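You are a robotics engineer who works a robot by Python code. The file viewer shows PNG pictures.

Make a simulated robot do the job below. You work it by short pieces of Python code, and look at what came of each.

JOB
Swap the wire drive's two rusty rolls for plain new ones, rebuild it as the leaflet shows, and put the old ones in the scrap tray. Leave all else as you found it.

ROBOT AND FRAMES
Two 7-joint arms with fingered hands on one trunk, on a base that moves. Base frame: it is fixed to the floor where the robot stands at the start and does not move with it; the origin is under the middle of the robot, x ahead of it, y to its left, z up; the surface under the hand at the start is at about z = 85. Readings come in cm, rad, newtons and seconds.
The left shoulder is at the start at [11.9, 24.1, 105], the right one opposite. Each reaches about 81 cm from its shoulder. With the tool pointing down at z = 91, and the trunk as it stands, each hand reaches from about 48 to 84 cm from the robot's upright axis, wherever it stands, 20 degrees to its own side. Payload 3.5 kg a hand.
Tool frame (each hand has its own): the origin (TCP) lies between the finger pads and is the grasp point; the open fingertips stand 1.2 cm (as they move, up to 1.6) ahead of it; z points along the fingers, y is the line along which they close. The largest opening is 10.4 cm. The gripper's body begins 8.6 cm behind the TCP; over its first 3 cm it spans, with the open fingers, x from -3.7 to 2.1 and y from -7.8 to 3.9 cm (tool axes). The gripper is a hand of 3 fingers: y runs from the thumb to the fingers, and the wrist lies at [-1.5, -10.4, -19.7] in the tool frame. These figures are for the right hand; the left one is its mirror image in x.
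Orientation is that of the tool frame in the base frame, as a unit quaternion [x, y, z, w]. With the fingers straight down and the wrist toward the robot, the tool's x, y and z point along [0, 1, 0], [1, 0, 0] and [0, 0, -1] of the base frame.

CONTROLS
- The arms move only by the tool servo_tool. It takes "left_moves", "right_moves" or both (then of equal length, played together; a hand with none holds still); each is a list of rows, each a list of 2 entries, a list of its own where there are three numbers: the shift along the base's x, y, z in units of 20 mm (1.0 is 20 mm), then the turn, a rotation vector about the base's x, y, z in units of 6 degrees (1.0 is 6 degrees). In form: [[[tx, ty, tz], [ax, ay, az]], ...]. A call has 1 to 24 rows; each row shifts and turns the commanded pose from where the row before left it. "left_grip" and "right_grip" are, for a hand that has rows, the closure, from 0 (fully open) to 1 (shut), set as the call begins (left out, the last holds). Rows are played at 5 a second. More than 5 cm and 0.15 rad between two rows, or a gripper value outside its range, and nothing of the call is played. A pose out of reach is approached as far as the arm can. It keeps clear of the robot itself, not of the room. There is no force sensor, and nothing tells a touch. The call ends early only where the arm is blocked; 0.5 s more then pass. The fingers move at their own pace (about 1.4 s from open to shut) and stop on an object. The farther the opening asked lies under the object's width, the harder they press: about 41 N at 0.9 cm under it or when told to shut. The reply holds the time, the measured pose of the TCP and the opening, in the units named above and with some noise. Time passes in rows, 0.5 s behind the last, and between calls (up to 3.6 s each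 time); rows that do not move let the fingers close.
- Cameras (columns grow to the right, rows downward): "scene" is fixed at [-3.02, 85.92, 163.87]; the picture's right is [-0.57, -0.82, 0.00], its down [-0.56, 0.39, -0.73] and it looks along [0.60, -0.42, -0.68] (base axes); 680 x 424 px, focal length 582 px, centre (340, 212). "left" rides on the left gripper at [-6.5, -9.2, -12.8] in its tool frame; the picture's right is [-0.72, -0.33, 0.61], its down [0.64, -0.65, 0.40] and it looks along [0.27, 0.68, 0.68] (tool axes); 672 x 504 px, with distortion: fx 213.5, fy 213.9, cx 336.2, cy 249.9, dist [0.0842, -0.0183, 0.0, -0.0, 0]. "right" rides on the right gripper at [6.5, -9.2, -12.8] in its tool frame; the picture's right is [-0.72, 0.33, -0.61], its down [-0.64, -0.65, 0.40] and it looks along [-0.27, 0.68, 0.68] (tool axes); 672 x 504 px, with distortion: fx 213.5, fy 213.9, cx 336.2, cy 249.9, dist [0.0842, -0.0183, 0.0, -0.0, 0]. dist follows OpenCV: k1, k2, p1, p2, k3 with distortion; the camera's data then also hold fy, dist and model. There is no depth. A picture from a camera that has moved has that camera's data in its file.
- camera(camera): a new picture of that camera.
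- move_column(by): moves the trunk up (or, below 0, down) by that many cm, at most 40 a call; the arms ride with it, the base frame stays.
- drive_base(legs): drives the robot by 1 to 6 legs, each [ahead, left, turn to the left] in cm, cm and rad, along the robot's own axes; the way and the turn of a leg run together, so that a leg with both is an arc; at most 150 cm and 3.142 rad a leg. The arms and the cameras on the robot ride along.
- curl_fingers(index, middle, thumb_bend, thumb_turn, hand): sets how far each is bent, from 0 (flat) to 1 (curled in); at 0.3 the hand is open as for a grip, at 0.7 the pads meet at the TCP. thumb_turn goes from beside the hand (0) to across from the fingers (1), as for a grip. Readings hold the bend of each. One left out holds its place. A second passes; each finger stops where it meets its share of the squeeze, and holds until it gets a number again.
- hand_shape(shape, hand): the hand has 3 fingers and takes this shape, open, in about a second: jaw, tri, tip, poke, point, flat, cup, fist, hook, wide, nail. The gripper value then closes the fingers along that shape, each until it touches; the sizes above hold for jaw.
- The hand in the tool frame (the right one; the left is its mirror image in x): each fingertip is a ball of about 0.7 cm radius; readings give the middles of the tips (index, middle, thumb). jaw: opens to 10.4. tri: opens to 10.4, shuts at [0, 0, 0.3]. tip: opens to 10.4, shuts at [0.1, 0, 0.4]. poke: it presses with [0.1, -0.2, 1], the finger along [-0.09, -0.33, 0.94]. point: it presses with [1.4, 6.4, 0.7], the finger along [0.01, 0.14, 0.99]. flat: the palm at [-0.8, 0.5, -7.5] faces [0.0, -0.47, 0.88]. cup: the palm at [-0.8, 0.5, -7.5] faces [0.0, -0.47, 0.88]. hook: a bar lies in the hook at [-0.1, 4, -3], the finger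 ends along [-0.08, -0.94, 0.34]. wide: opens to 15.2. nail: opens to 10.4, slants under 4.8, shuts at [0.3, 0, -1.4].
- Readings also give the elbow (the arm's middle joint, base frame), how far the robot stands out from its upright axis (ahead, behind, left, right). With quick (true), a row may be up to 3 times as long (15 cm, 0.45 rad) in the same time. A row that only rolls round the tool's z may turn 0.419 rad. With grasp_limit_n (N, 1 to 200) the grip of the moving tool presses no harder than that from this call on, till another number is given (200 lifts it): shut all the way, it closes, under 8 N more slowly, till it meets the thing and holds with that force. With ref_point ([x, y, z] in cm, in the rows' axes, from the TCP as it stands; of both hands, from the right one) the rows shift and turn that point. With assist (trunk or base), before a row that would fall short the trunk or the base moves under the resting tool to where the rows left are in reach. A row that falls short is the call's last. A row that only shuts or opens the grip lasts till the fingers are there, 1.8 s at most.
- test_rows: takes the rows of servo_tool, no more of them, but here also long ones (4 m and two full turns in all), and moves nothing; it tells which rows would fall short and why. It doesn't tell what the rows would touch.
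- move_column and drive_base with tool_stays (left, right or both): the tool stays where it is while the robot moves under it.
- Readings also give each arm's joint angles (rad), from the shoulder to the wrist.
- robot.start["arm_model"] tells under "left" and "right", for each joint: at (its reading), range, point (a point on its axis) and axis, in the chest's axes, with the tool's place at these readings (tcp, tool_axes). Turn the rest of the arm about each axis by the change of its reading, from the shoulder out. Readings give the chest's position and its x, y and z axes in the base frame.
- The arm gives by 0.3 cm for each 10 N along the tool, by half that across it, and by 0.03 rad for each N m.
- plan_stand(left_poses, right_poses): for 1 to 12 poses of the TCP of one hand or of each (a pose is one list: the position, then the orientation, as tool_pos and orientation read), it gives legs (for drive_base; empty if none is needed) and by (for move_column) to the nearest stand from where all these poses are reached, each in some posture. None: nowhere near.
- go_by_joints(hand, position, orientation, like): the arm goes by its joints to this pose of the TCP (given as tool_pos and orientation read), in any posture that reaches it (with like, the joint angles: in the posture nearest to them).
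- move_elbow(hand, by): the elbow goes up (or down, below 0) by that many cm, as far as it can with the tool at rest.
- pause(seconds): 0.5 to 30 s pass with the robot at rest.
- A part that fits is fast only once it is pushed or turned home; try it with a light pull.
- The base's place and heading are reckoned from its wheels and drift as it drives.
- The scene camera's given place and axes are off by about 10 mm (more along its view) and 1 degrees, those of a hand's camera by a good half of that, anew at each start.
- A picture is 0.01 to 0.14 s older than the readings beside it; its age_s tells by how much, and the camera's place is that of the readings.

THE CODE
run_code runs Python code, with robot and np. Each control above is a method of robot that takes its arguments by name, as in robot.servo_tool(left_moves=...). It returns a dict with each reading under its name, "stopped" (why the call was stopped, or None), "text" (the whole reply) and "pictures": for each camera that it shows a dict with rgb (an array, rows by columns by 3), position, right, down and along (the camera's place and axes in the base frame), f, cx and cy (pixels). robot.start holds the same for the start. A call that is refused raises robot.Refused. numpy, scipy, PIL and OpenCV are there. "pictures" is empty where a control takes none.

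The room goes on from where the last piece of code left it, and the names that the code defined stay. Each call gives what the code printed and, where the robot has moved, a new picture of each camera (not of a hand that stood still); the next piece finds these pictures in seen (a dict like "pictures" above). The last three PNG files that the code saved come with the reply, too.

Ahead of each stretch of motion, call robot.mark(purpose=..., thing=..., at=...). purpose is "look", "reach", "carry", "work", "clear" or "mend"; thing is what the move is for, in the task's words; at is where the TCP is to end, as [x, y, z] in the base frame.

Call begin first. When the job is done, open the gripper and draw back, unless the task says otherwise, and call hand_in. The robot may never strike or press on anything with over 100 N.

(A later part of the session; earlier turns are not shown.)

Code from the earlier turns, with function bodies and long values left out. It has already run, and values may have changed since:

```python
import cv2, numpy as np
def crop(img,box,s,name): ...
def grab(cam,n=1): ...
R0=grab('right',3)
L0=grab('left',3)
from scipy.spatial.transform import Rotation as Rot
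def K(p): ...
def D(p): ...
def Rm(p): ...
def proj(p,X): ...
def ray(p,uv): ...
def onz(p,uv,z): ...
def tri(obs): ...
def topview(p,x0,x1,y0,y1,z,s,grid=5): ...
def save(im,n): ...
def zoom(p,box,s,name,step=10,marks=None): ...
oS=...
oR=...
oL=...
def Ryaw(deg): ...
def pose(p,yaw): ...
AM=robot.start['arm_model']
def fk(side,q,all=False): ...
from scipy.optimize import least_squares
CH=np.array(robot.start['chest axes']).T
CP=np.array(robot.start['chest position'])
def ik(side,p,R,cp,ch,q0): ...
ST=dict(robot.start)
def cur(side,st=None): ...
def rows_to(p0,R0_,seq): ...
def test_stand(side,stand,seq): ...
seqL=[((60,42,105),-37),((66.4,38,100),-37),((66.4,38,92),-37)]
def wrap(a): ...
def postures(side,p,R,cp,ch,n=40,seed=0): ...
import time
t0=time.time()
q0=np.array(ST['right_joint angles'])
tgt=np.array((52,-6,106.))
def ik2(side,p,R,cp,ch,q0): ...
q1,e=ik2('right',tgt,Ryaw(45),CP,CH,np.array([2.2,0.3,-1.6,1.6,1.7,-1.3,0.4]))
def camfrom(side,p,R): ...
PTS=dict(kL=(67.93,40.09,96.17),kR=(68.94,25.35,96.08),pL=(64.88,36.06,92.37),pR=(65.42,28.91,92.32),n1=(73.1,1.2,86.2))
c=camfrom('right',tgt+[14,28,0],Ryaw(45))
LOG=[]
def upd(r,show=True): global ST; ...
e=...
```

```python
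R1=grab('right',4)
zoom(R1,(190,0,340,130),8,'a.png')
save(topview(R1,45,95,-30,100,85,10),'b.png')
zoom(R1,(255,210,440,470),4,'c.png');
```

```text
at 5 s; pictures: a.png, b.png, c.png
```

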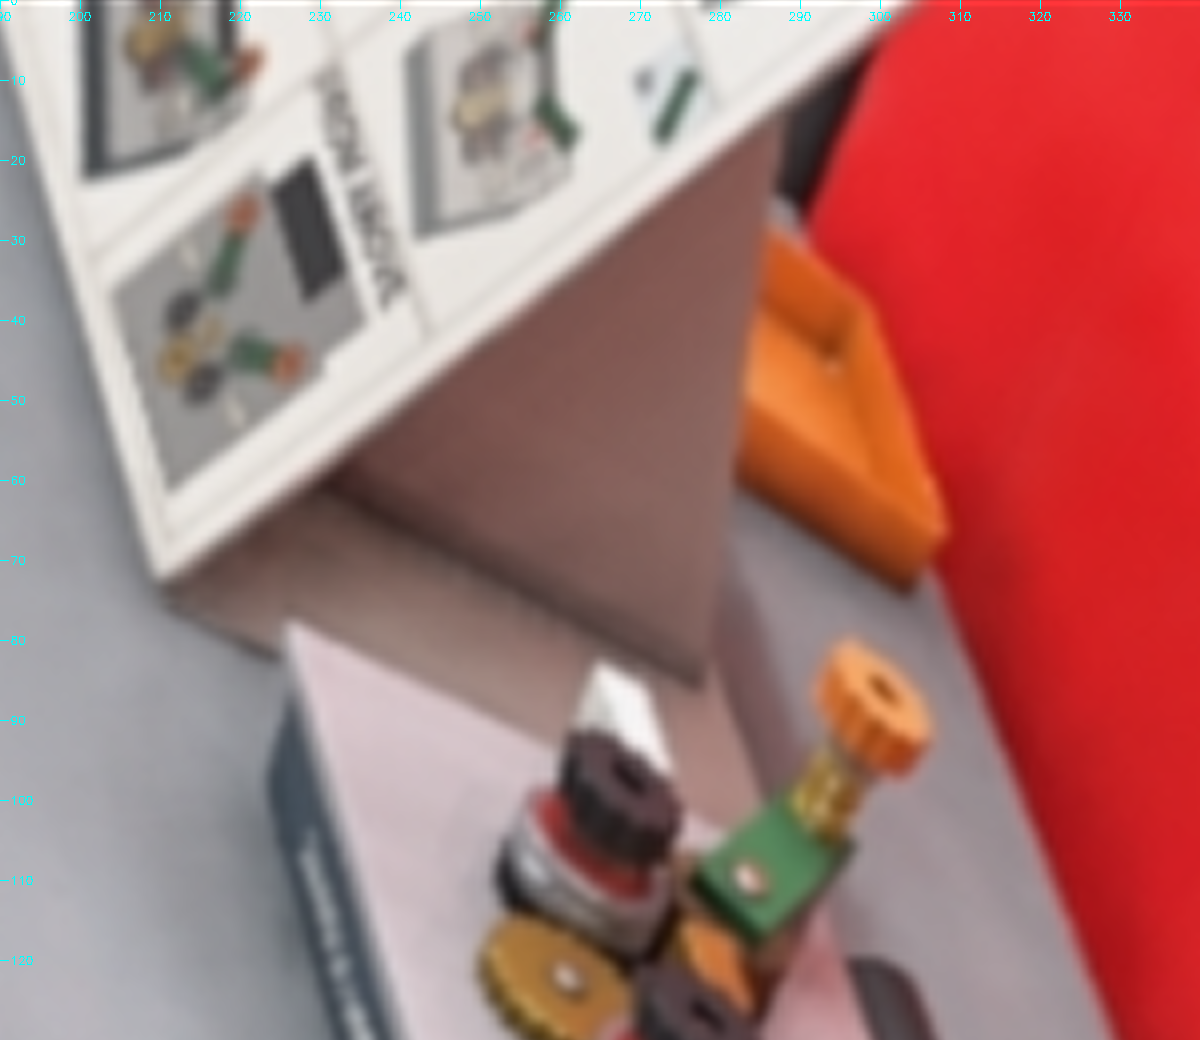

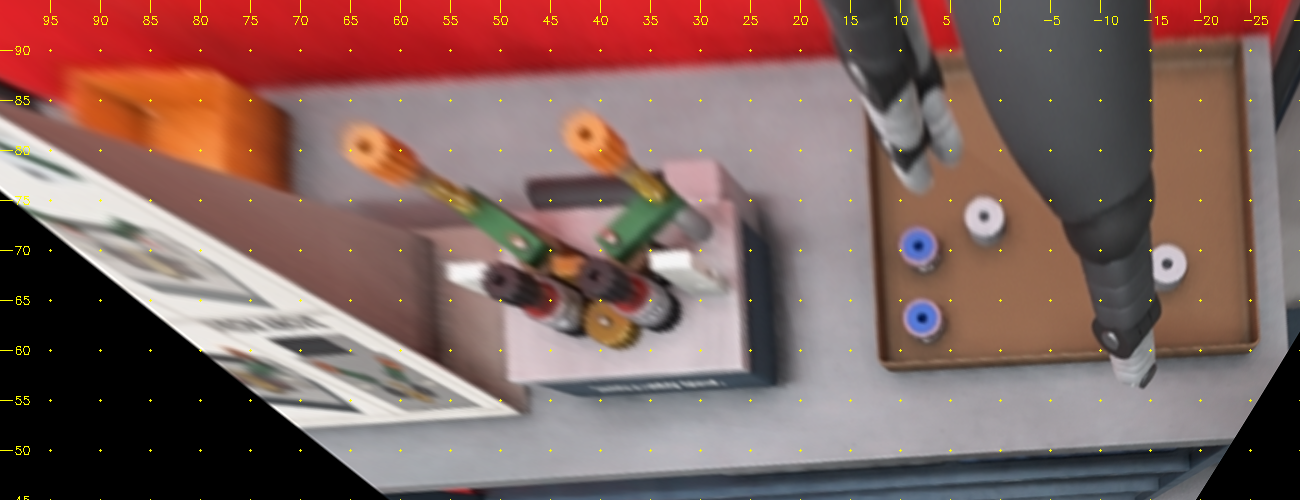

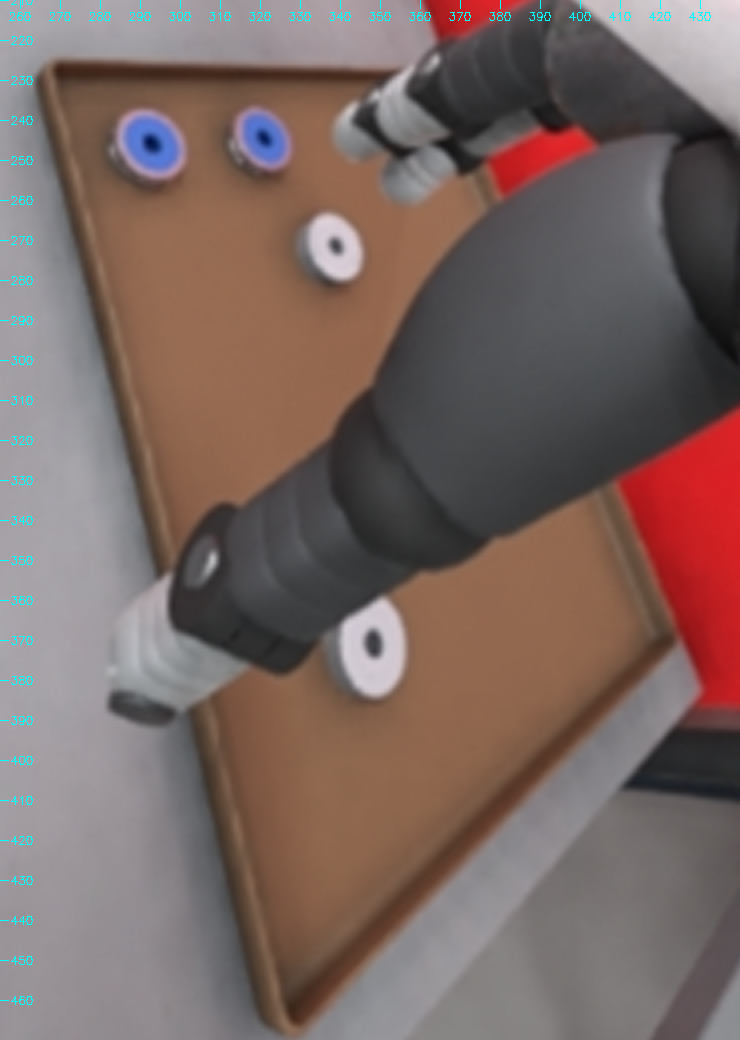

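```python
for uv,z in(((304,74),85),((308,66),88),((298,37),88),((287,29),88),((282,60),85),((277,86),85.3),((230,60),85.3),((143,95),0),((45,65),0)): print(uv,z,onz(R1,uv,z))
seqR=[((66,22,106),45),((69,25.3,96),45),((60,16,97),60),((60,16,86),60),((60,16,100),60),((68,40,103),70),((68,40,96),70),((64.9,36,100),86),((64.9,36,91),86),((64.9,36,100),86),((82,17,95),70),((82,17,86),70),((68.5,-16,95),30),((68.5,-16,86),30),((68.5,-16,98),30),((65.4,29,100),86),((65.4,29,91),86),((73,1,95),50),((73,1,86),50),((65.4,29,100),95),((65.4,29,91),95)]
for stand in((15,30,0),(14,28,0),(12,26,0),(12,22,0)):
    print(stand,test_stand('right',stand,seqR)['text'].split('\n')[0]);print(test_stand('left',stand,seqL)['text'].split('\n')[0])
```

```text
(304, 74) 85 [84.11 71.77 85.  ]
(308, 66) 88 [83.58 70.82 88.  ]
(298, 37) 88 [83.51 84.29 88.  ]
(287, 29) 88 [79.24 83.76 88.  ]
(282, 60) 85 [75.87 71.23 85.  ]
(277, 86) 85.3 [70.62 56.27 85.3 ]
(230, 60) 85.3 [58.67 55.77 85.3 ]
(143, 95) 0 [ 47.96 139.71   0.  ]
(45, 65) 0 [ 15.42 136.11  -0.  ]
(15, 30, 0) every row is in reach
every row is in reach
(14, 28, 0) every row is in reach
every row is in reach
(12, 26, 0) every row is in reach
every row is in reach
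(12, 22, 0) every row is in reach
every row is in reach
at 5 s; pictures: scene
```

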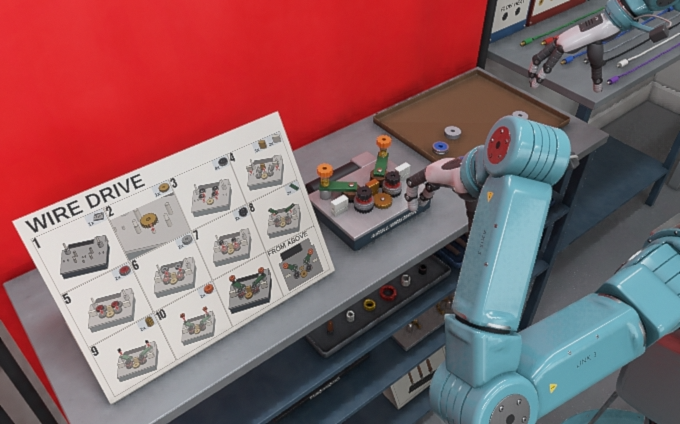

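```python
robot.mark(purpose='reach',thing='right orange knob',at=[65,21,106])
r=upd(robot.drive_base(legs=[[13,27,0]]));print(r['robot x, y, heading'],r['chest position'])
S2=grab('scene',4);R2=grab('right',4);L2=grab('left',4)
zoom(R2,(150,130,380,340),6,'a.png');
```

```text
stopped: None t 7.1
left [49.0, 68.14, 107.41] yaw -0.5 z [-0.0, -0.003, -1.0] w 10.38 q [0.513, 1.464, 0.846, 2.21, 1.756, -1.972, 0.613]
right [65.19, 21.68, 105.96] yaw 44.7 z [0.004, -0.002, -1.0] w 10.39 q [2.279, 0.607, -1.417, 1.794, 1.717, -1.29, 0.49]
[13.47, 28.28, -0.008] [23.12, 27.95, 105.61]
at 7 s; pictures: scene, right, left, a.png
```

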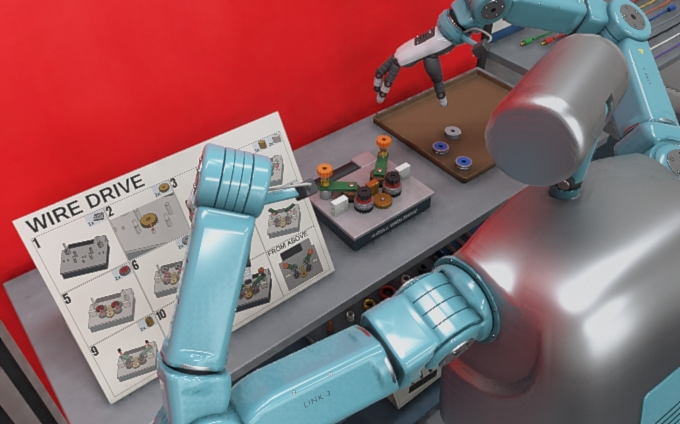

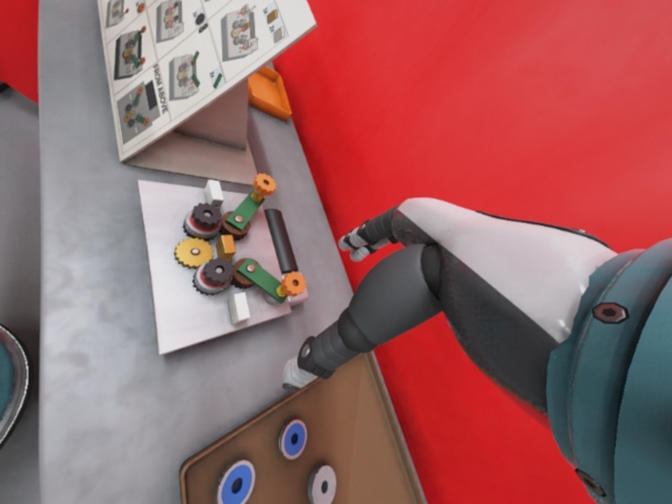

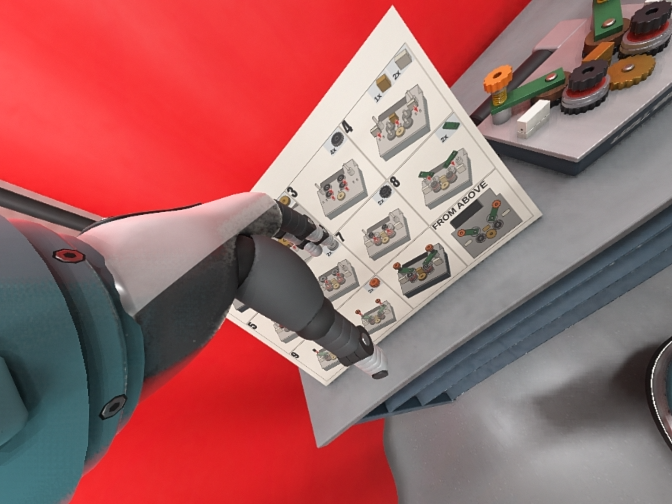

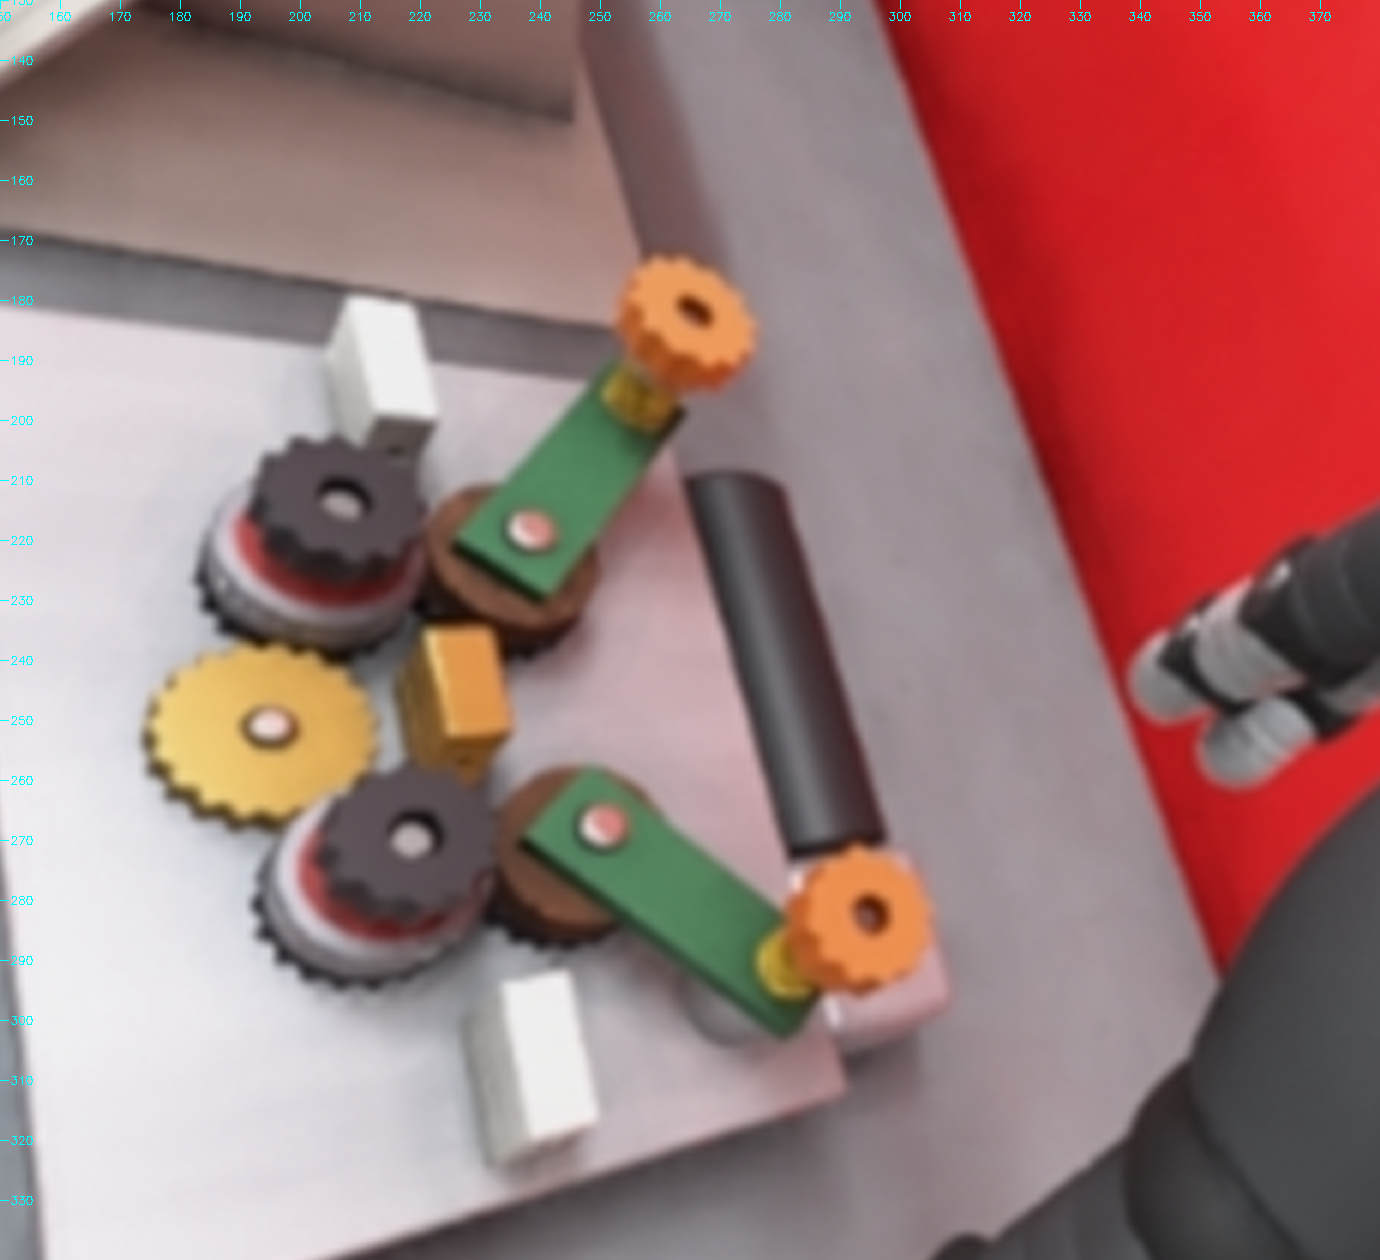

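```python
zoom(L2,(340,150,545,345),7,'a.png',step=0)
zoom(L2,(470,0,672,180),7,'b.png')
zoom(S2,(300,110,480,255),7,'c.png');
```

```text
at 7 s; pictures: a.png, b.png, c.png
```

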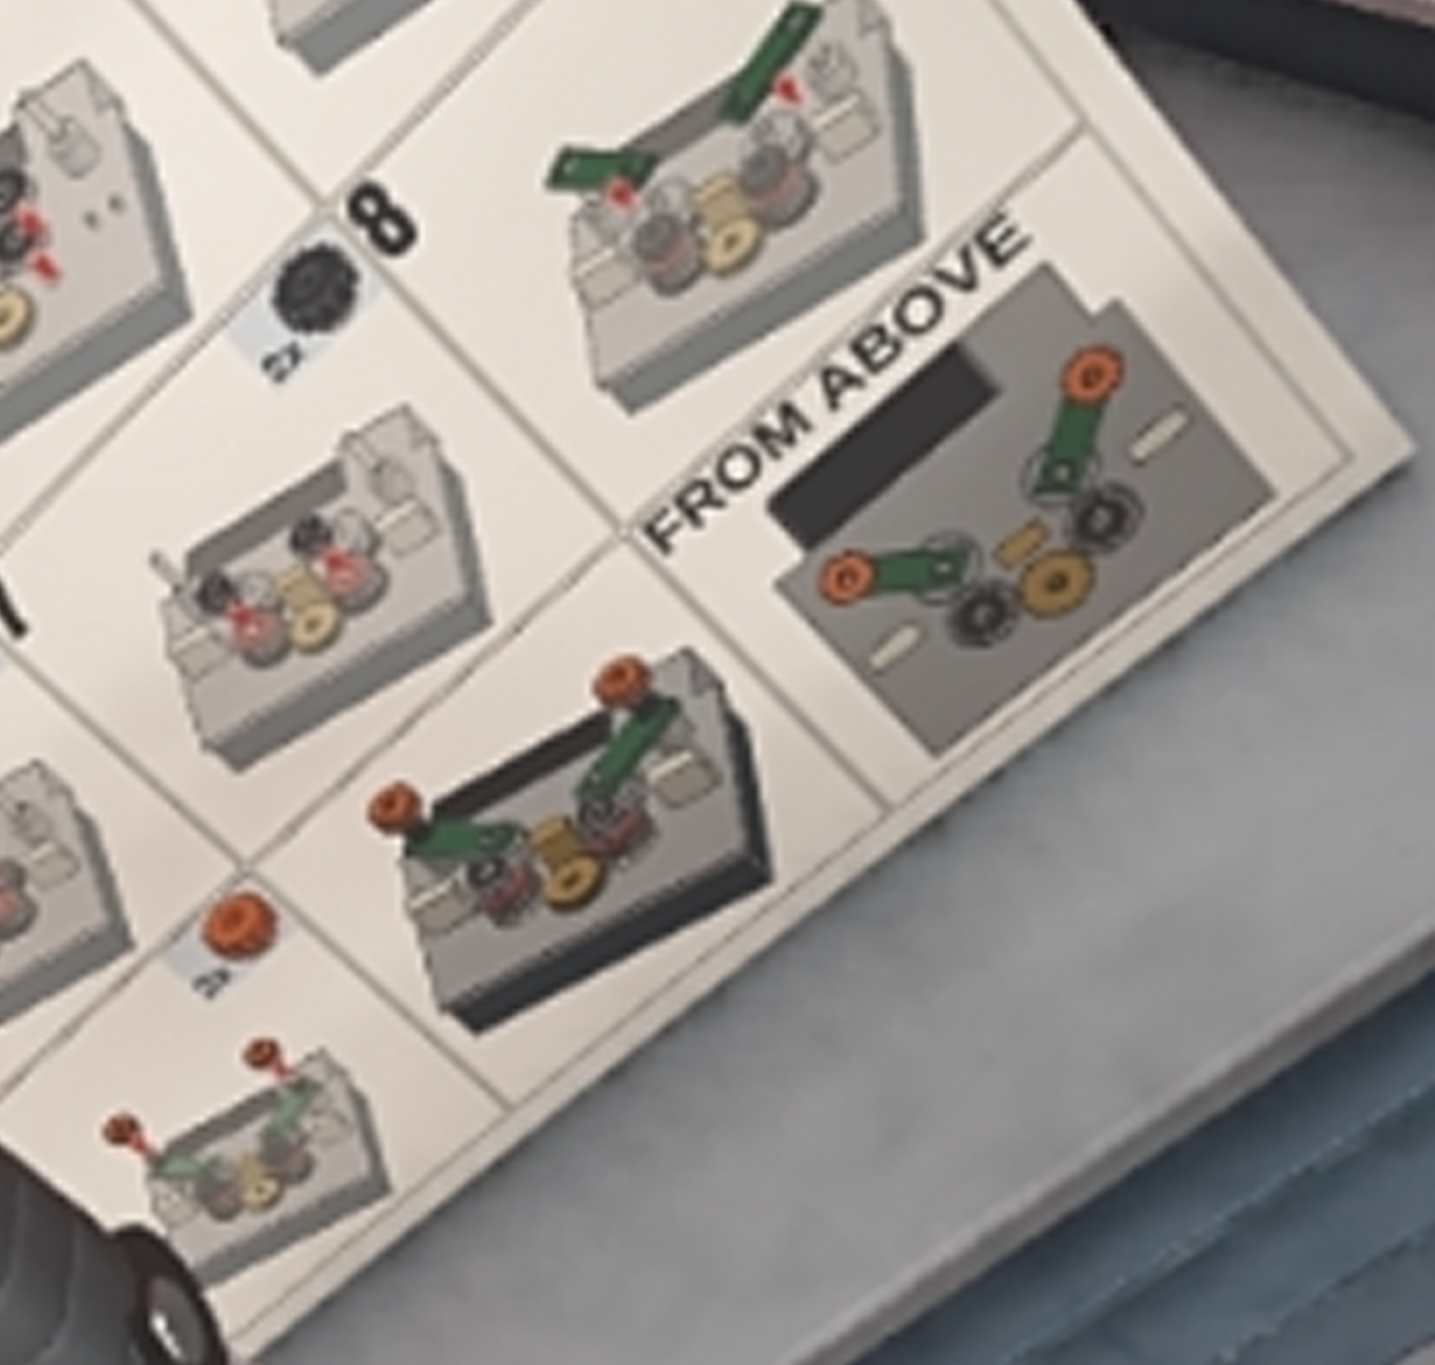

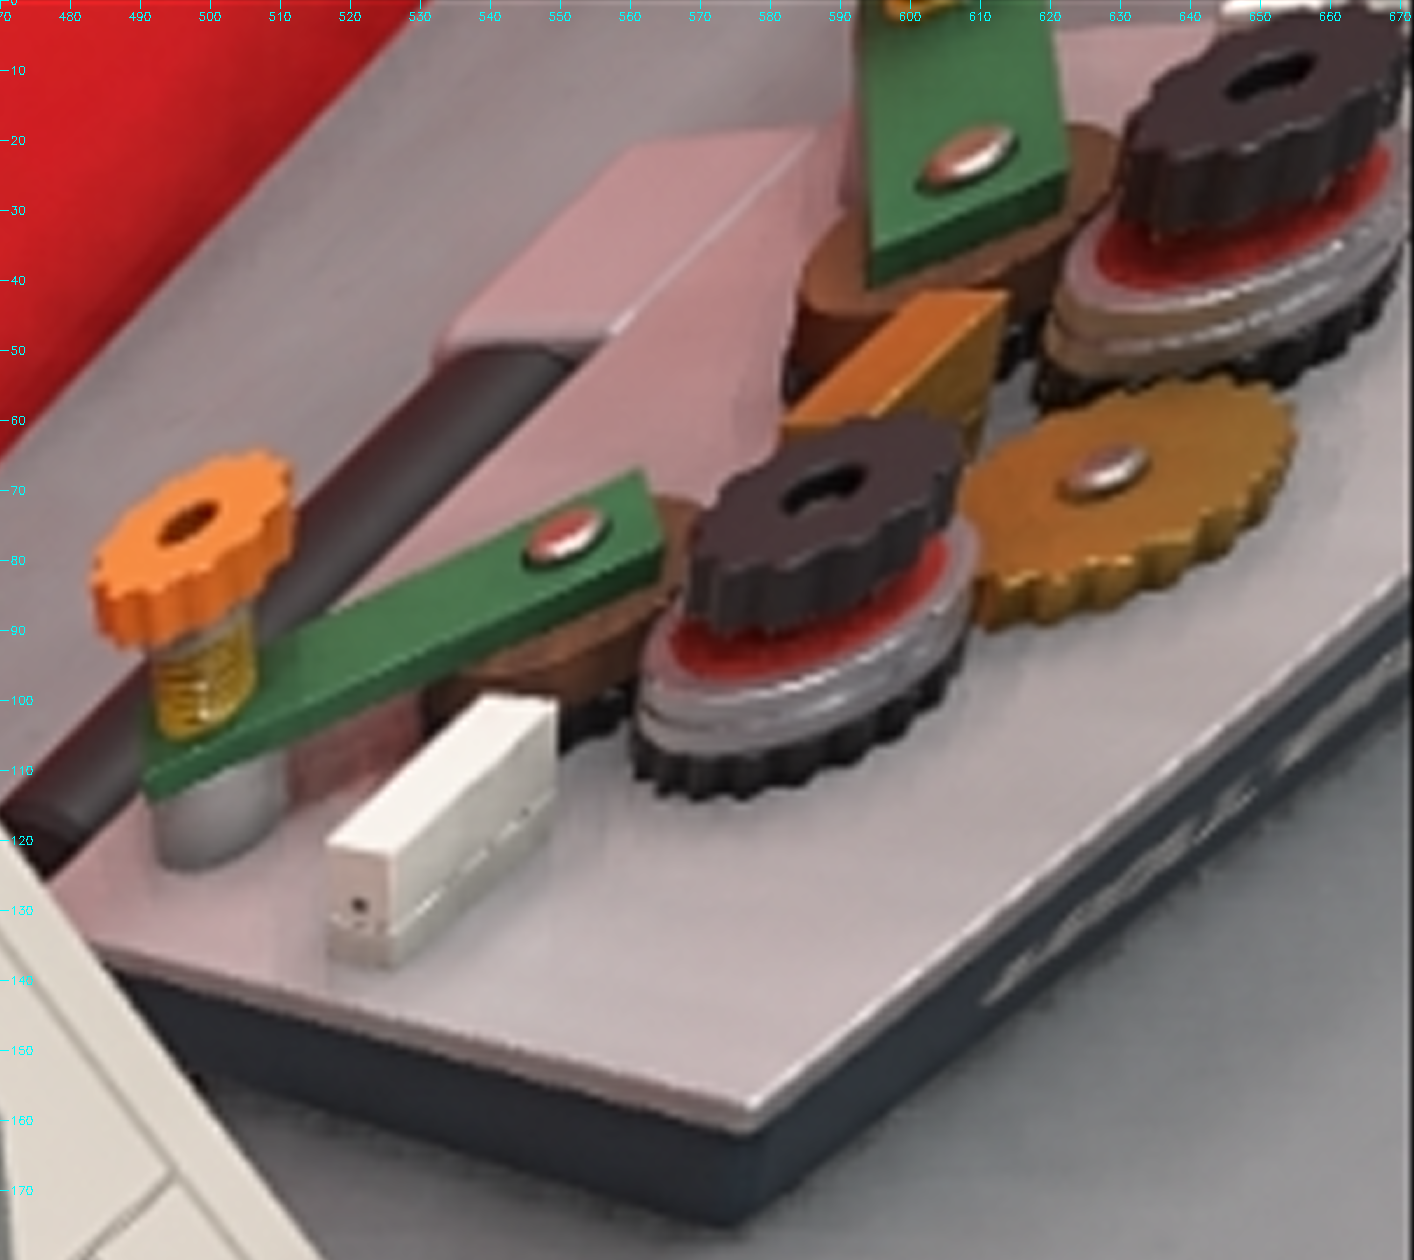

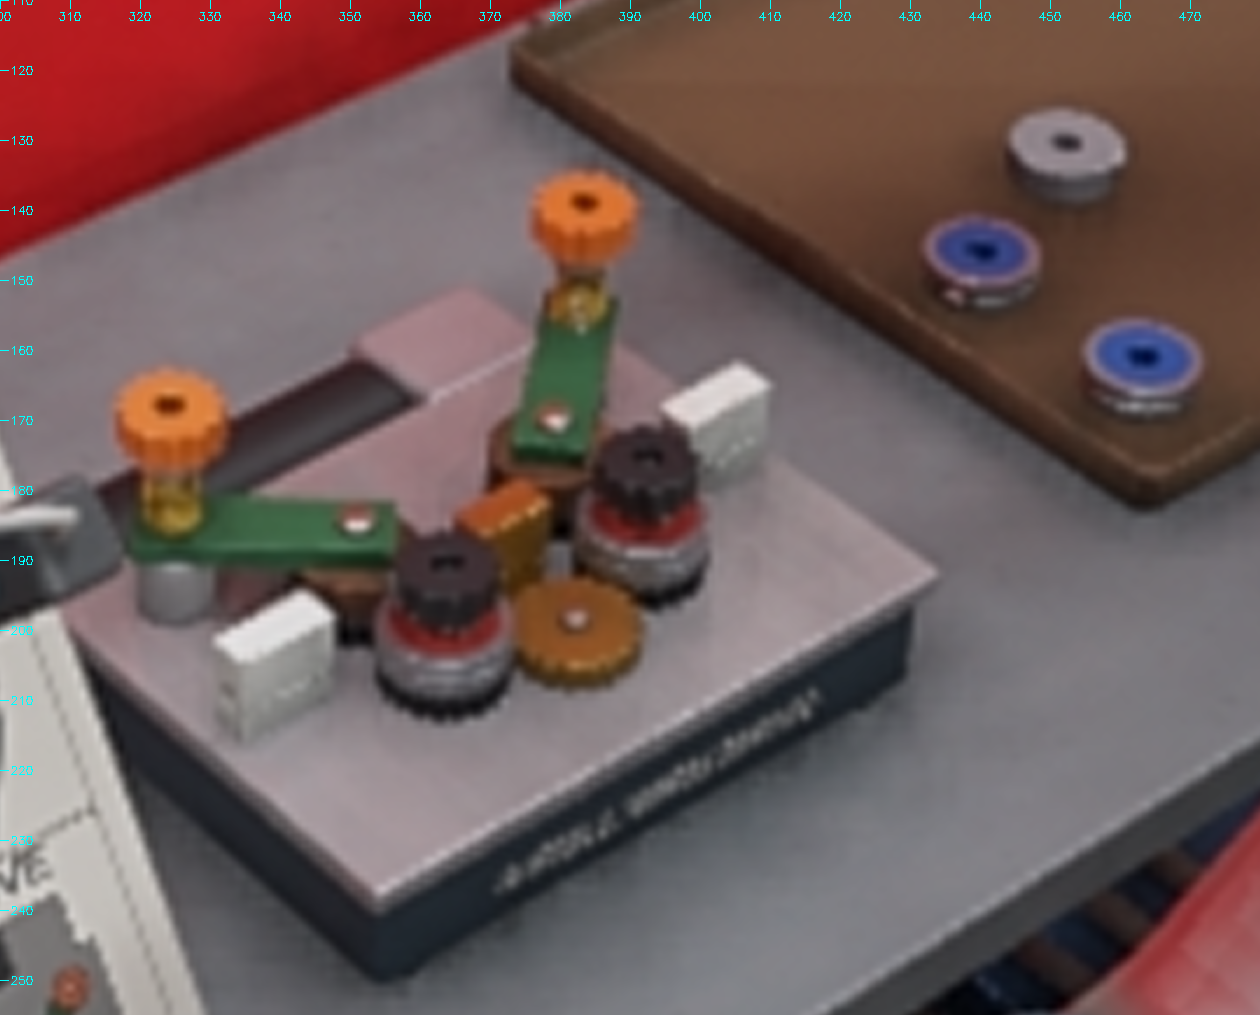

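```python
zoom(R1,(215,70,355,290),6,'a.png')
a=zoom(R2,(130,170,170,200),10,None);b=zoom(R2,(140,335,180,365),10,None);c=zoom(R2,(100,140,140,170),10,None)
d=zoom(R2,(295,10,335,40),10,None);e=zoom(L2,(372,0,412,30),10,None);f=zoom(L2,(520,200,560,230),10,None)
g=zoom(R2,(215,410,335,504),10,None)[:940]
save(np.vstack([np.hstack([a,b,c]),np.hstack([d,e,f]),g]),'b.png')
def tipmarks(p,side,st):
    P_,R=cur(side,st);return [P_+R@np.array(t) for t in st[side+'_fingertips']]
def sph(p,C,r,n=40):
    v=C-p['position'];d=np.linalg.norm(v);v/=d;a=np.cross(v,[0,0,1]);a/=np.linalg.norm(a);b=np.cross(v,a)
    t=np.linspace(0,2*np.pi,n,endpoint=False)[:,None]
    return proj(p,C+r/np.sqrt(1-(r/d)**2)*(np.cos(t)*a+np.sin(t)*b))
ims=[]
for p,side,boxes in((R2,'right',[(330,220,385,270),(275,350,330,400)]),(L2,'left',[(290,220,345,270),(345,340,400,390)])):
    m=np.vstack([sph(p,C,0.7) for C in tipmarks(p,side,ST)])
    ims.append(np.hstack([zoom(p,b,12,None,marks=m) for b in boxes]))
save(np.vstack(ims),'c.png')
```

```text
at 7 s; pictures: a.png, b.png, c.png
```

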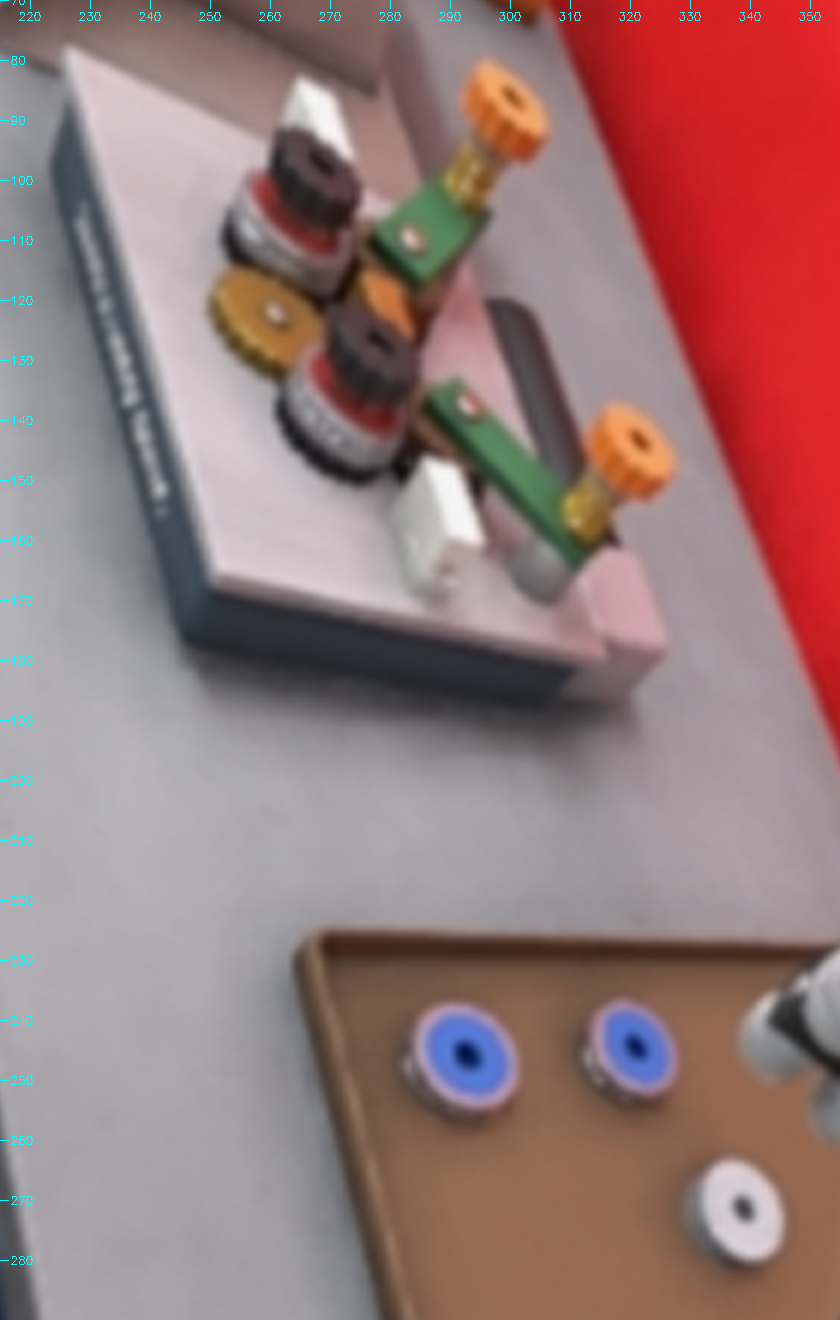

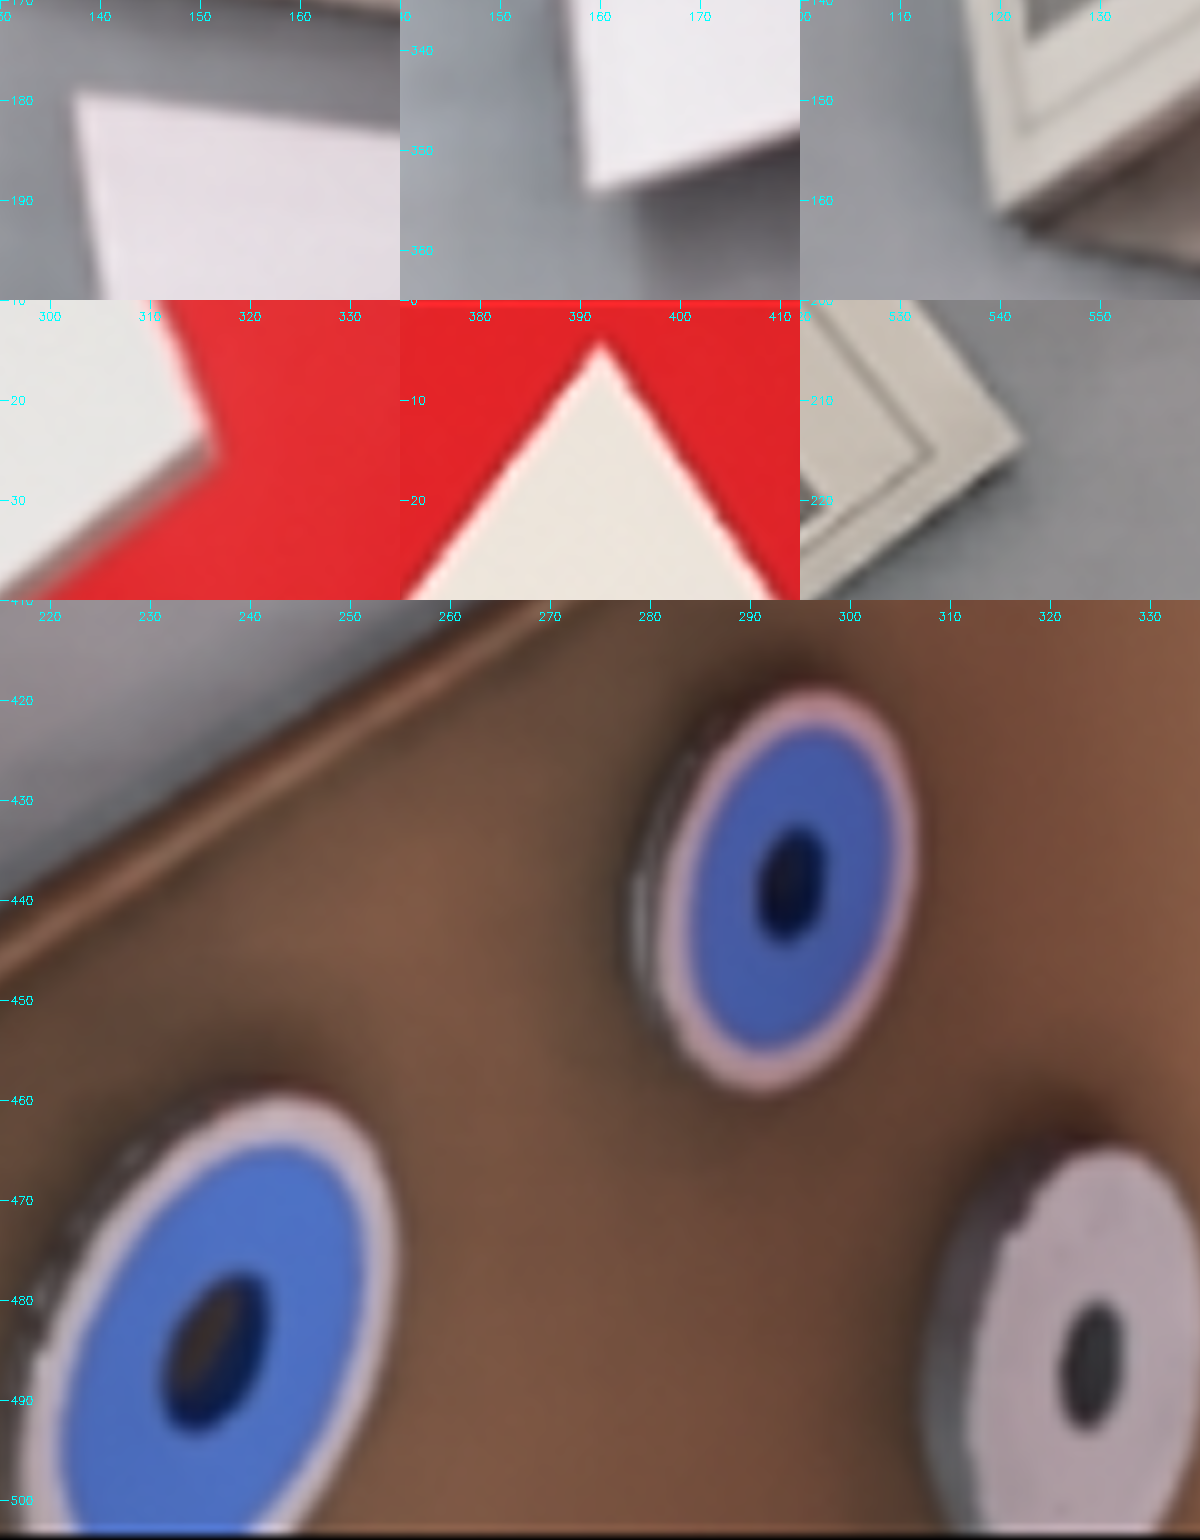

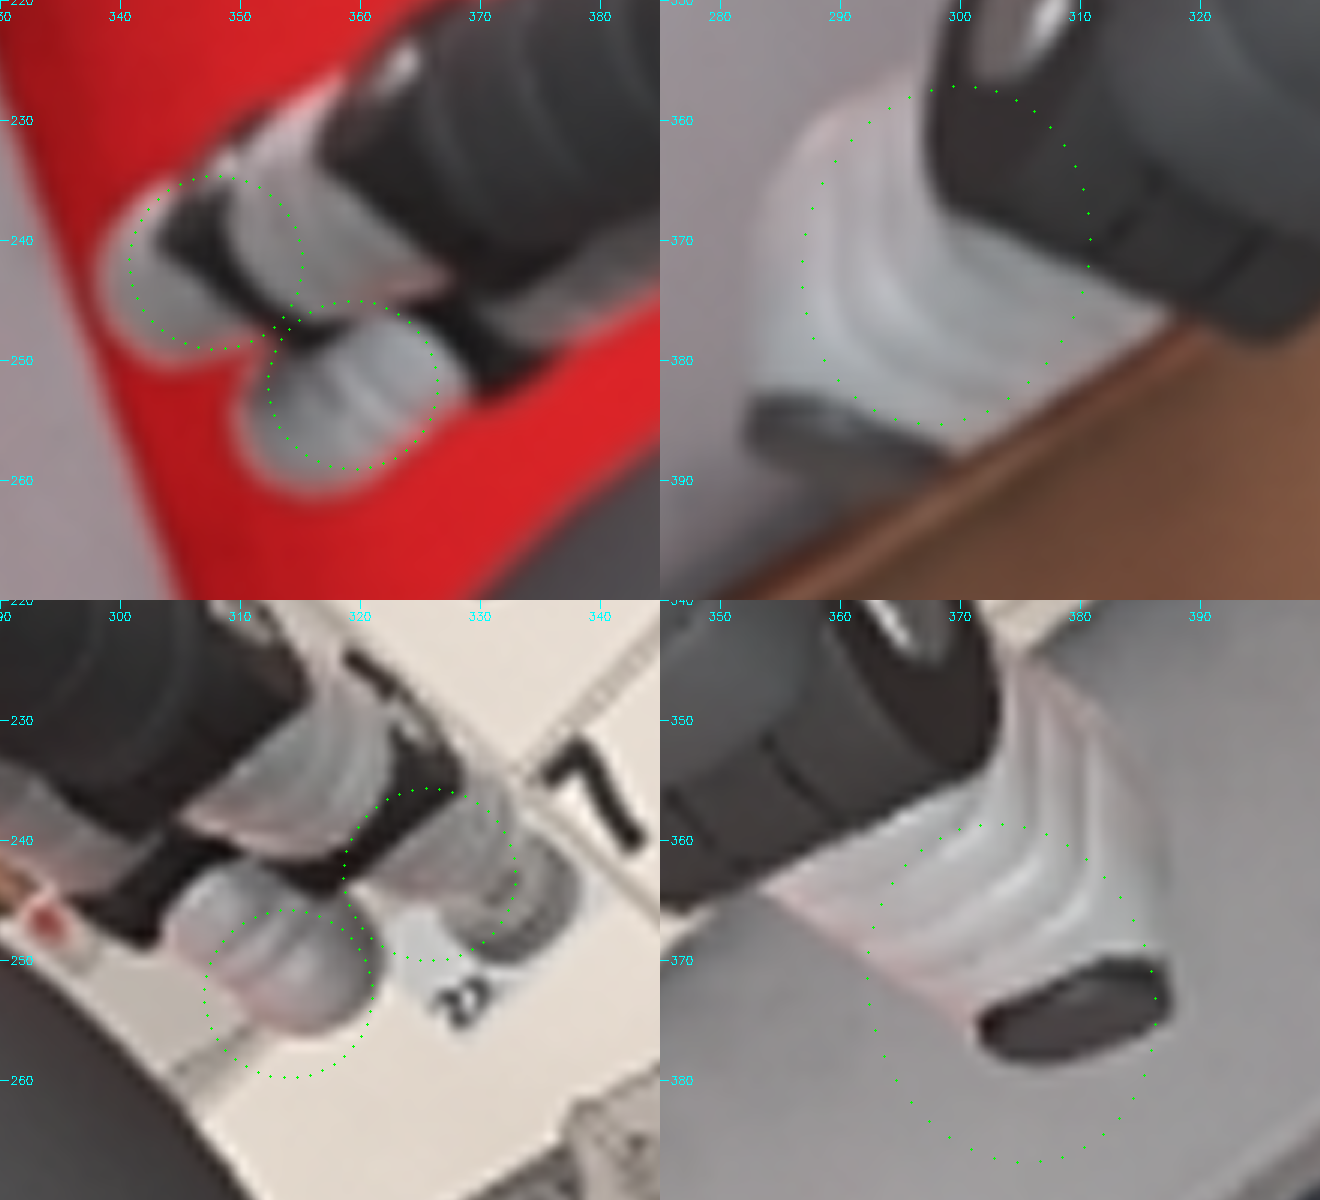

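```python
def grab(cam,n=4):
    rs=[robot.camera(camera=cam) for i in range(n)]
    ps=[r['pictures'][cam] for r in rs]
    p=dict(ps[-1]); p['rgb']=np.mean([q['rgb'].astype(float) for q in ps],0).round().astype(np.uint8)
    p['position']=np.mean([q['position'] for q in ps],0);p['sd']=np.std([q['position'] for q in ps],0)
    M=np.mean([Rm(q) for q in ps],0);U,_,Vt=np.linalg.svd(M);M=U@Vt
    p['right'],p['down'],p['along']=M;p['cam']=cam;p['keys']=list(rs[-1].keys())
    return p
R2=grab('right',6);L2=grab('left',6);print(R2['sd'],R2['position'],R2['keys'])
# nominal mounts
MOUNT={}
for side in('right','left'):
    ts=[];Rs=[]
    for st,p in((robot.start,robot.start['pictures'][side]),(r,r['pictures'][side])):
        P_,R=cur(side,st);ts.append(R.T@(p['position']-P_));Rs.append(R.T@Rm(p).T)
    print(side,ts);U,_,Vt=np.linalg.svd(np.mean(Rs,0));MOUNT[side]=(np.mean(ts,0),U@Vt);print((U@Vt).T.round(4).tolist())
V={}
def addview(name,p,cam,obs,frame=1): V[name]=dict(p=p,cam=cam,obs={k:np.array(v,float) for k,v in obs.items()},frame=frame)
def zz(o,s,d): return {k:(o[0]+v[0]/s,o[1]+v[1]/s) for k,v in d.items()}
addview('S',S2,'scene',{**oS,**zz((300,110),7,dict(FR=(940,573),bl2=(1143,356),wLob=(213,641),wLof=(240,665),wLif=(334,614),wLib=(305,591),wRib=(662,410),wRob=(740,364),wRof=(770,385))),'LT':(277.7,111),'LB':(334.3,269.8),'n2':(519.6,115)})
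addview('R0',R0,'right',{**oR,**zz((0,0),5,dict(wLof=(298,254),wLob=(352,243),wLib=(487,355),wRif=(951,766),wRib=(985,747),wRob=(1077,822),gLf=(668,539),gLb=(710,527),gRb=(797,605),BR=(1197,812)))},0)
addview('L0',L0,'left',{**oL,**zz((305,110),8,dict(wLob=(236,829),wLib=(311,745),wRib=(685,352),wRob=(783,245)))},0)
addview('R1',R1,'right',{**zz((215,70),6,dict(kL=(513,96),kR=(638,440),pL=(410,238),pR=(468,404),bL=(321,164),bR=(379,340),g=(278,312),FL=(66,46),FR=(214,576),bl2=(467,1054),bl1=(636,1047),n1=(744,1208))),'n2':(348.5,370.6),'LB':(209.8,72.5)},0)
addview('R2',R2,'right',{**zz((150,130),6,dict(kL=(694,311),kR=(870,915),pL=(531,530),pR=(603,827),bL=(345,498),bR=(415,835),g=(270,724),BR=(845,1090),wRif=(503,977),wRib=(566,971),wRob=(598,1122),wRof=(530,1140),wLof=(349,296),wLob=(410,302),wLib=(437,420),wLif=(375,415),gLf=(428,627),gLb=(492,627),gRb=(511,729),gRf=(447,733))),'FL':(137.3,179),'FR':(158.6,354.5),'LB':(119.7,161.5),'LT':(315.3,23),'bl1':(294.1,438.4),'bl2':(236.6,485.4),'n1':(324.2,486.5)})
addview('L2',L2,'left',{**zz((470,0),7,dict(kL=(188,523),pL=(566,536),pR=(968,156),bL=(824,488),bR=(1270,77),g=(1104,469),FL=(753,1106),wLob=(329,845),wLof=(390,852),wLif=(557,702),wLib=(482,696),gRb=(925,292),gRf=(1007,291),gLb=(782,426))),'LT':(392,3.7),'LB':(542.3,213.8)})
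TIP={'right':[((0.58,5.76,0.26),(345,244.2)),((-1.06,5.9,0.35),(356.3,254.5))],'left':[((1.04,5.9,0.33),(314.8,249.4))]}
CAL=dict(right=np.zeros(6),left=np.zeros(6),scene=np.zeros(6),f0=np.zeros(3))
def toolof(p,cam):
    t,M=MOUNT[cam];R=Rm(p).T@M.T;return p['position']-R@t,R
def fix(p,cam=None,frame=1,cal=None,dv=None):
    cal=cal or CAL;cam=cam or p['cam'];c=cal[cam];q=dict(p)
    if cam=='scene':
        pos=p['position']+c[:3];Rc=Rot.from_rotvec(c[3:]).as_matrix()@Rm(p).T
    else:
        P_,R=toolof(p,cam);t,M=MOUNT[cam]
        if dv is not None: P_=P_+dv[:3];R=Rot.from_rotvec(dv[3:]).as_matrix()@R
        pos=P_+R@(t+c[:3]);Rc=R@Rot.from_rotvec(c[3:]).as_matrix()@M
        if frame!=1:
            f=cal['f%d'%frame];Rz=Rot.from_rotvec([0,0,f[2]]).as_matrix();o=np.array([40,20,0.]);pos=Rz@(pos-o)+o+[f[0],f[1],0];Rc=Rz@Rc
    q['position']=pos;q['right'],q['down'],q['along']=Rc.T;return q
X={}
def bundle(verbose=True,extra=None):
    global CAL,X,DV
    names=sorted({k for v in V.values() for k in v['obs'] if sum(k in w['obs'] for w in V.values())>=2})
    for k in names:
        if k not in X: X[k]=tri([(fix(v['p'],v['cam'],v['frame']),v['obs'][k]) for v in V.values() if k in v['obs']])[0]
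    ck=list(CAL);hv=[n for n in V if V[n]['cam']!='scene']
    def unpack(x):
        i=0;cal={}
        for k in ck: cal[k]=x[i:i+len(CAL[k])];i+=len(CAL[k])
        dv={n:x[i+6*j:i+6*j+6] for j,n in enumerate(hv)};i+=6*len(hv)
        return cal,dv,dict(zip(names,x[i:].reshape(-1,3)))
    def f(x,rep=False):
        cal,dv,P_=unpack(x);out=[]
        for n,v in V.items():
            c=fix(v['p'],v['cam'],v['frame'],cal,dv.get(n));ks=[k for k in v['obs'] if k in P_]
            e=proj(c,[P_[k] for k in ks])-np.array([v['obs'][k] for k in ks]);out.append(e.ravel()/0.3)
            if rep: print(n,'rms %.2f'%np.sqrt((e**2).mean()),{k:ee.round(1).tolist() for k,ee in zip(ks,e) if np.abs(ee).max()>0.7},(dv[n]*[1,1,1,57,57,57]) if n in dv else '')
        for s in('right','left'):
            t,M=MOUNT[s];b=dict(R2);b['position']=t+cal[s][:3];b['right'],b['down'],b['along']=(Rot.from_rotvec(cal[s][3:]).as_matrix()@M).T
            e=proj(b,[a for a,_ in TIP[s]])-np.array([u for _,u in TIP[s]]);out.append(e.ravel()/0.6)
            if rep: print('tips',s,e.ravel())
            out.append(cal[s]/[.4,.4,.4,.008,.008,.008])
        out.append(cal['scene']/[1.2,1.2,1.2,.017,.017,.017])
        for k in ck:
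            if k[0]=='f': out.append(cal[k]/[1,1,.015])
        for n in hv: out.append(dv[n]/[.03,.03,.03,.0015,.0015,.0015])
        for a,b in(('kL','kR'),('pL','pR'),('bL','bR'),('FL','FR'),('FL','BR'),('n1','n2'),('bl1','bl2')): out.append([(P_[a][2]-P_[b][2])/0.02])
        if extra: out.append(extra(P_))
        return np.concatenate(out)
    x0=np.concatenate([CAL[k] for k in ck]+[np.zeros(6*len(hv))]+[X[k] for k in names])
    s=least_squares(f,x0,loss='soft_l1',f_scale=2,x_scale='jac',max_nfev=40)
    CAL,DV,P_=unpack(s.x);X.update(P_)
    cov=np.linalg.pinv(s.jac.T@s.jac);sc,_,sp=unpack(np.sqrt(np.diag(cov)))
    if verbose:
        f(s.x,True)
        for k in ck: print(k,CAL[k][:3],np.degrees(CAL[k][3:]),'sd',sc[k][:3])
        for k in names: print(k,X[k],sp[k])
bundle()
```

```text
[0. 0. 0.] [ 53.96  19.72 118.79] ['stopped', 'text', 'taken', 'pictures']
Traceback (most recent call last):
  File "code17", line 15, in <module>
    for st,p in((robot.start,robot.start['pictures'][side]),(r,r['pictures'][side])):
                                                               ~~~~~~~~~~~~~^^^^^^
KeyError: 'right'
at 7 s; pictures: none, as the robot has not moved
```

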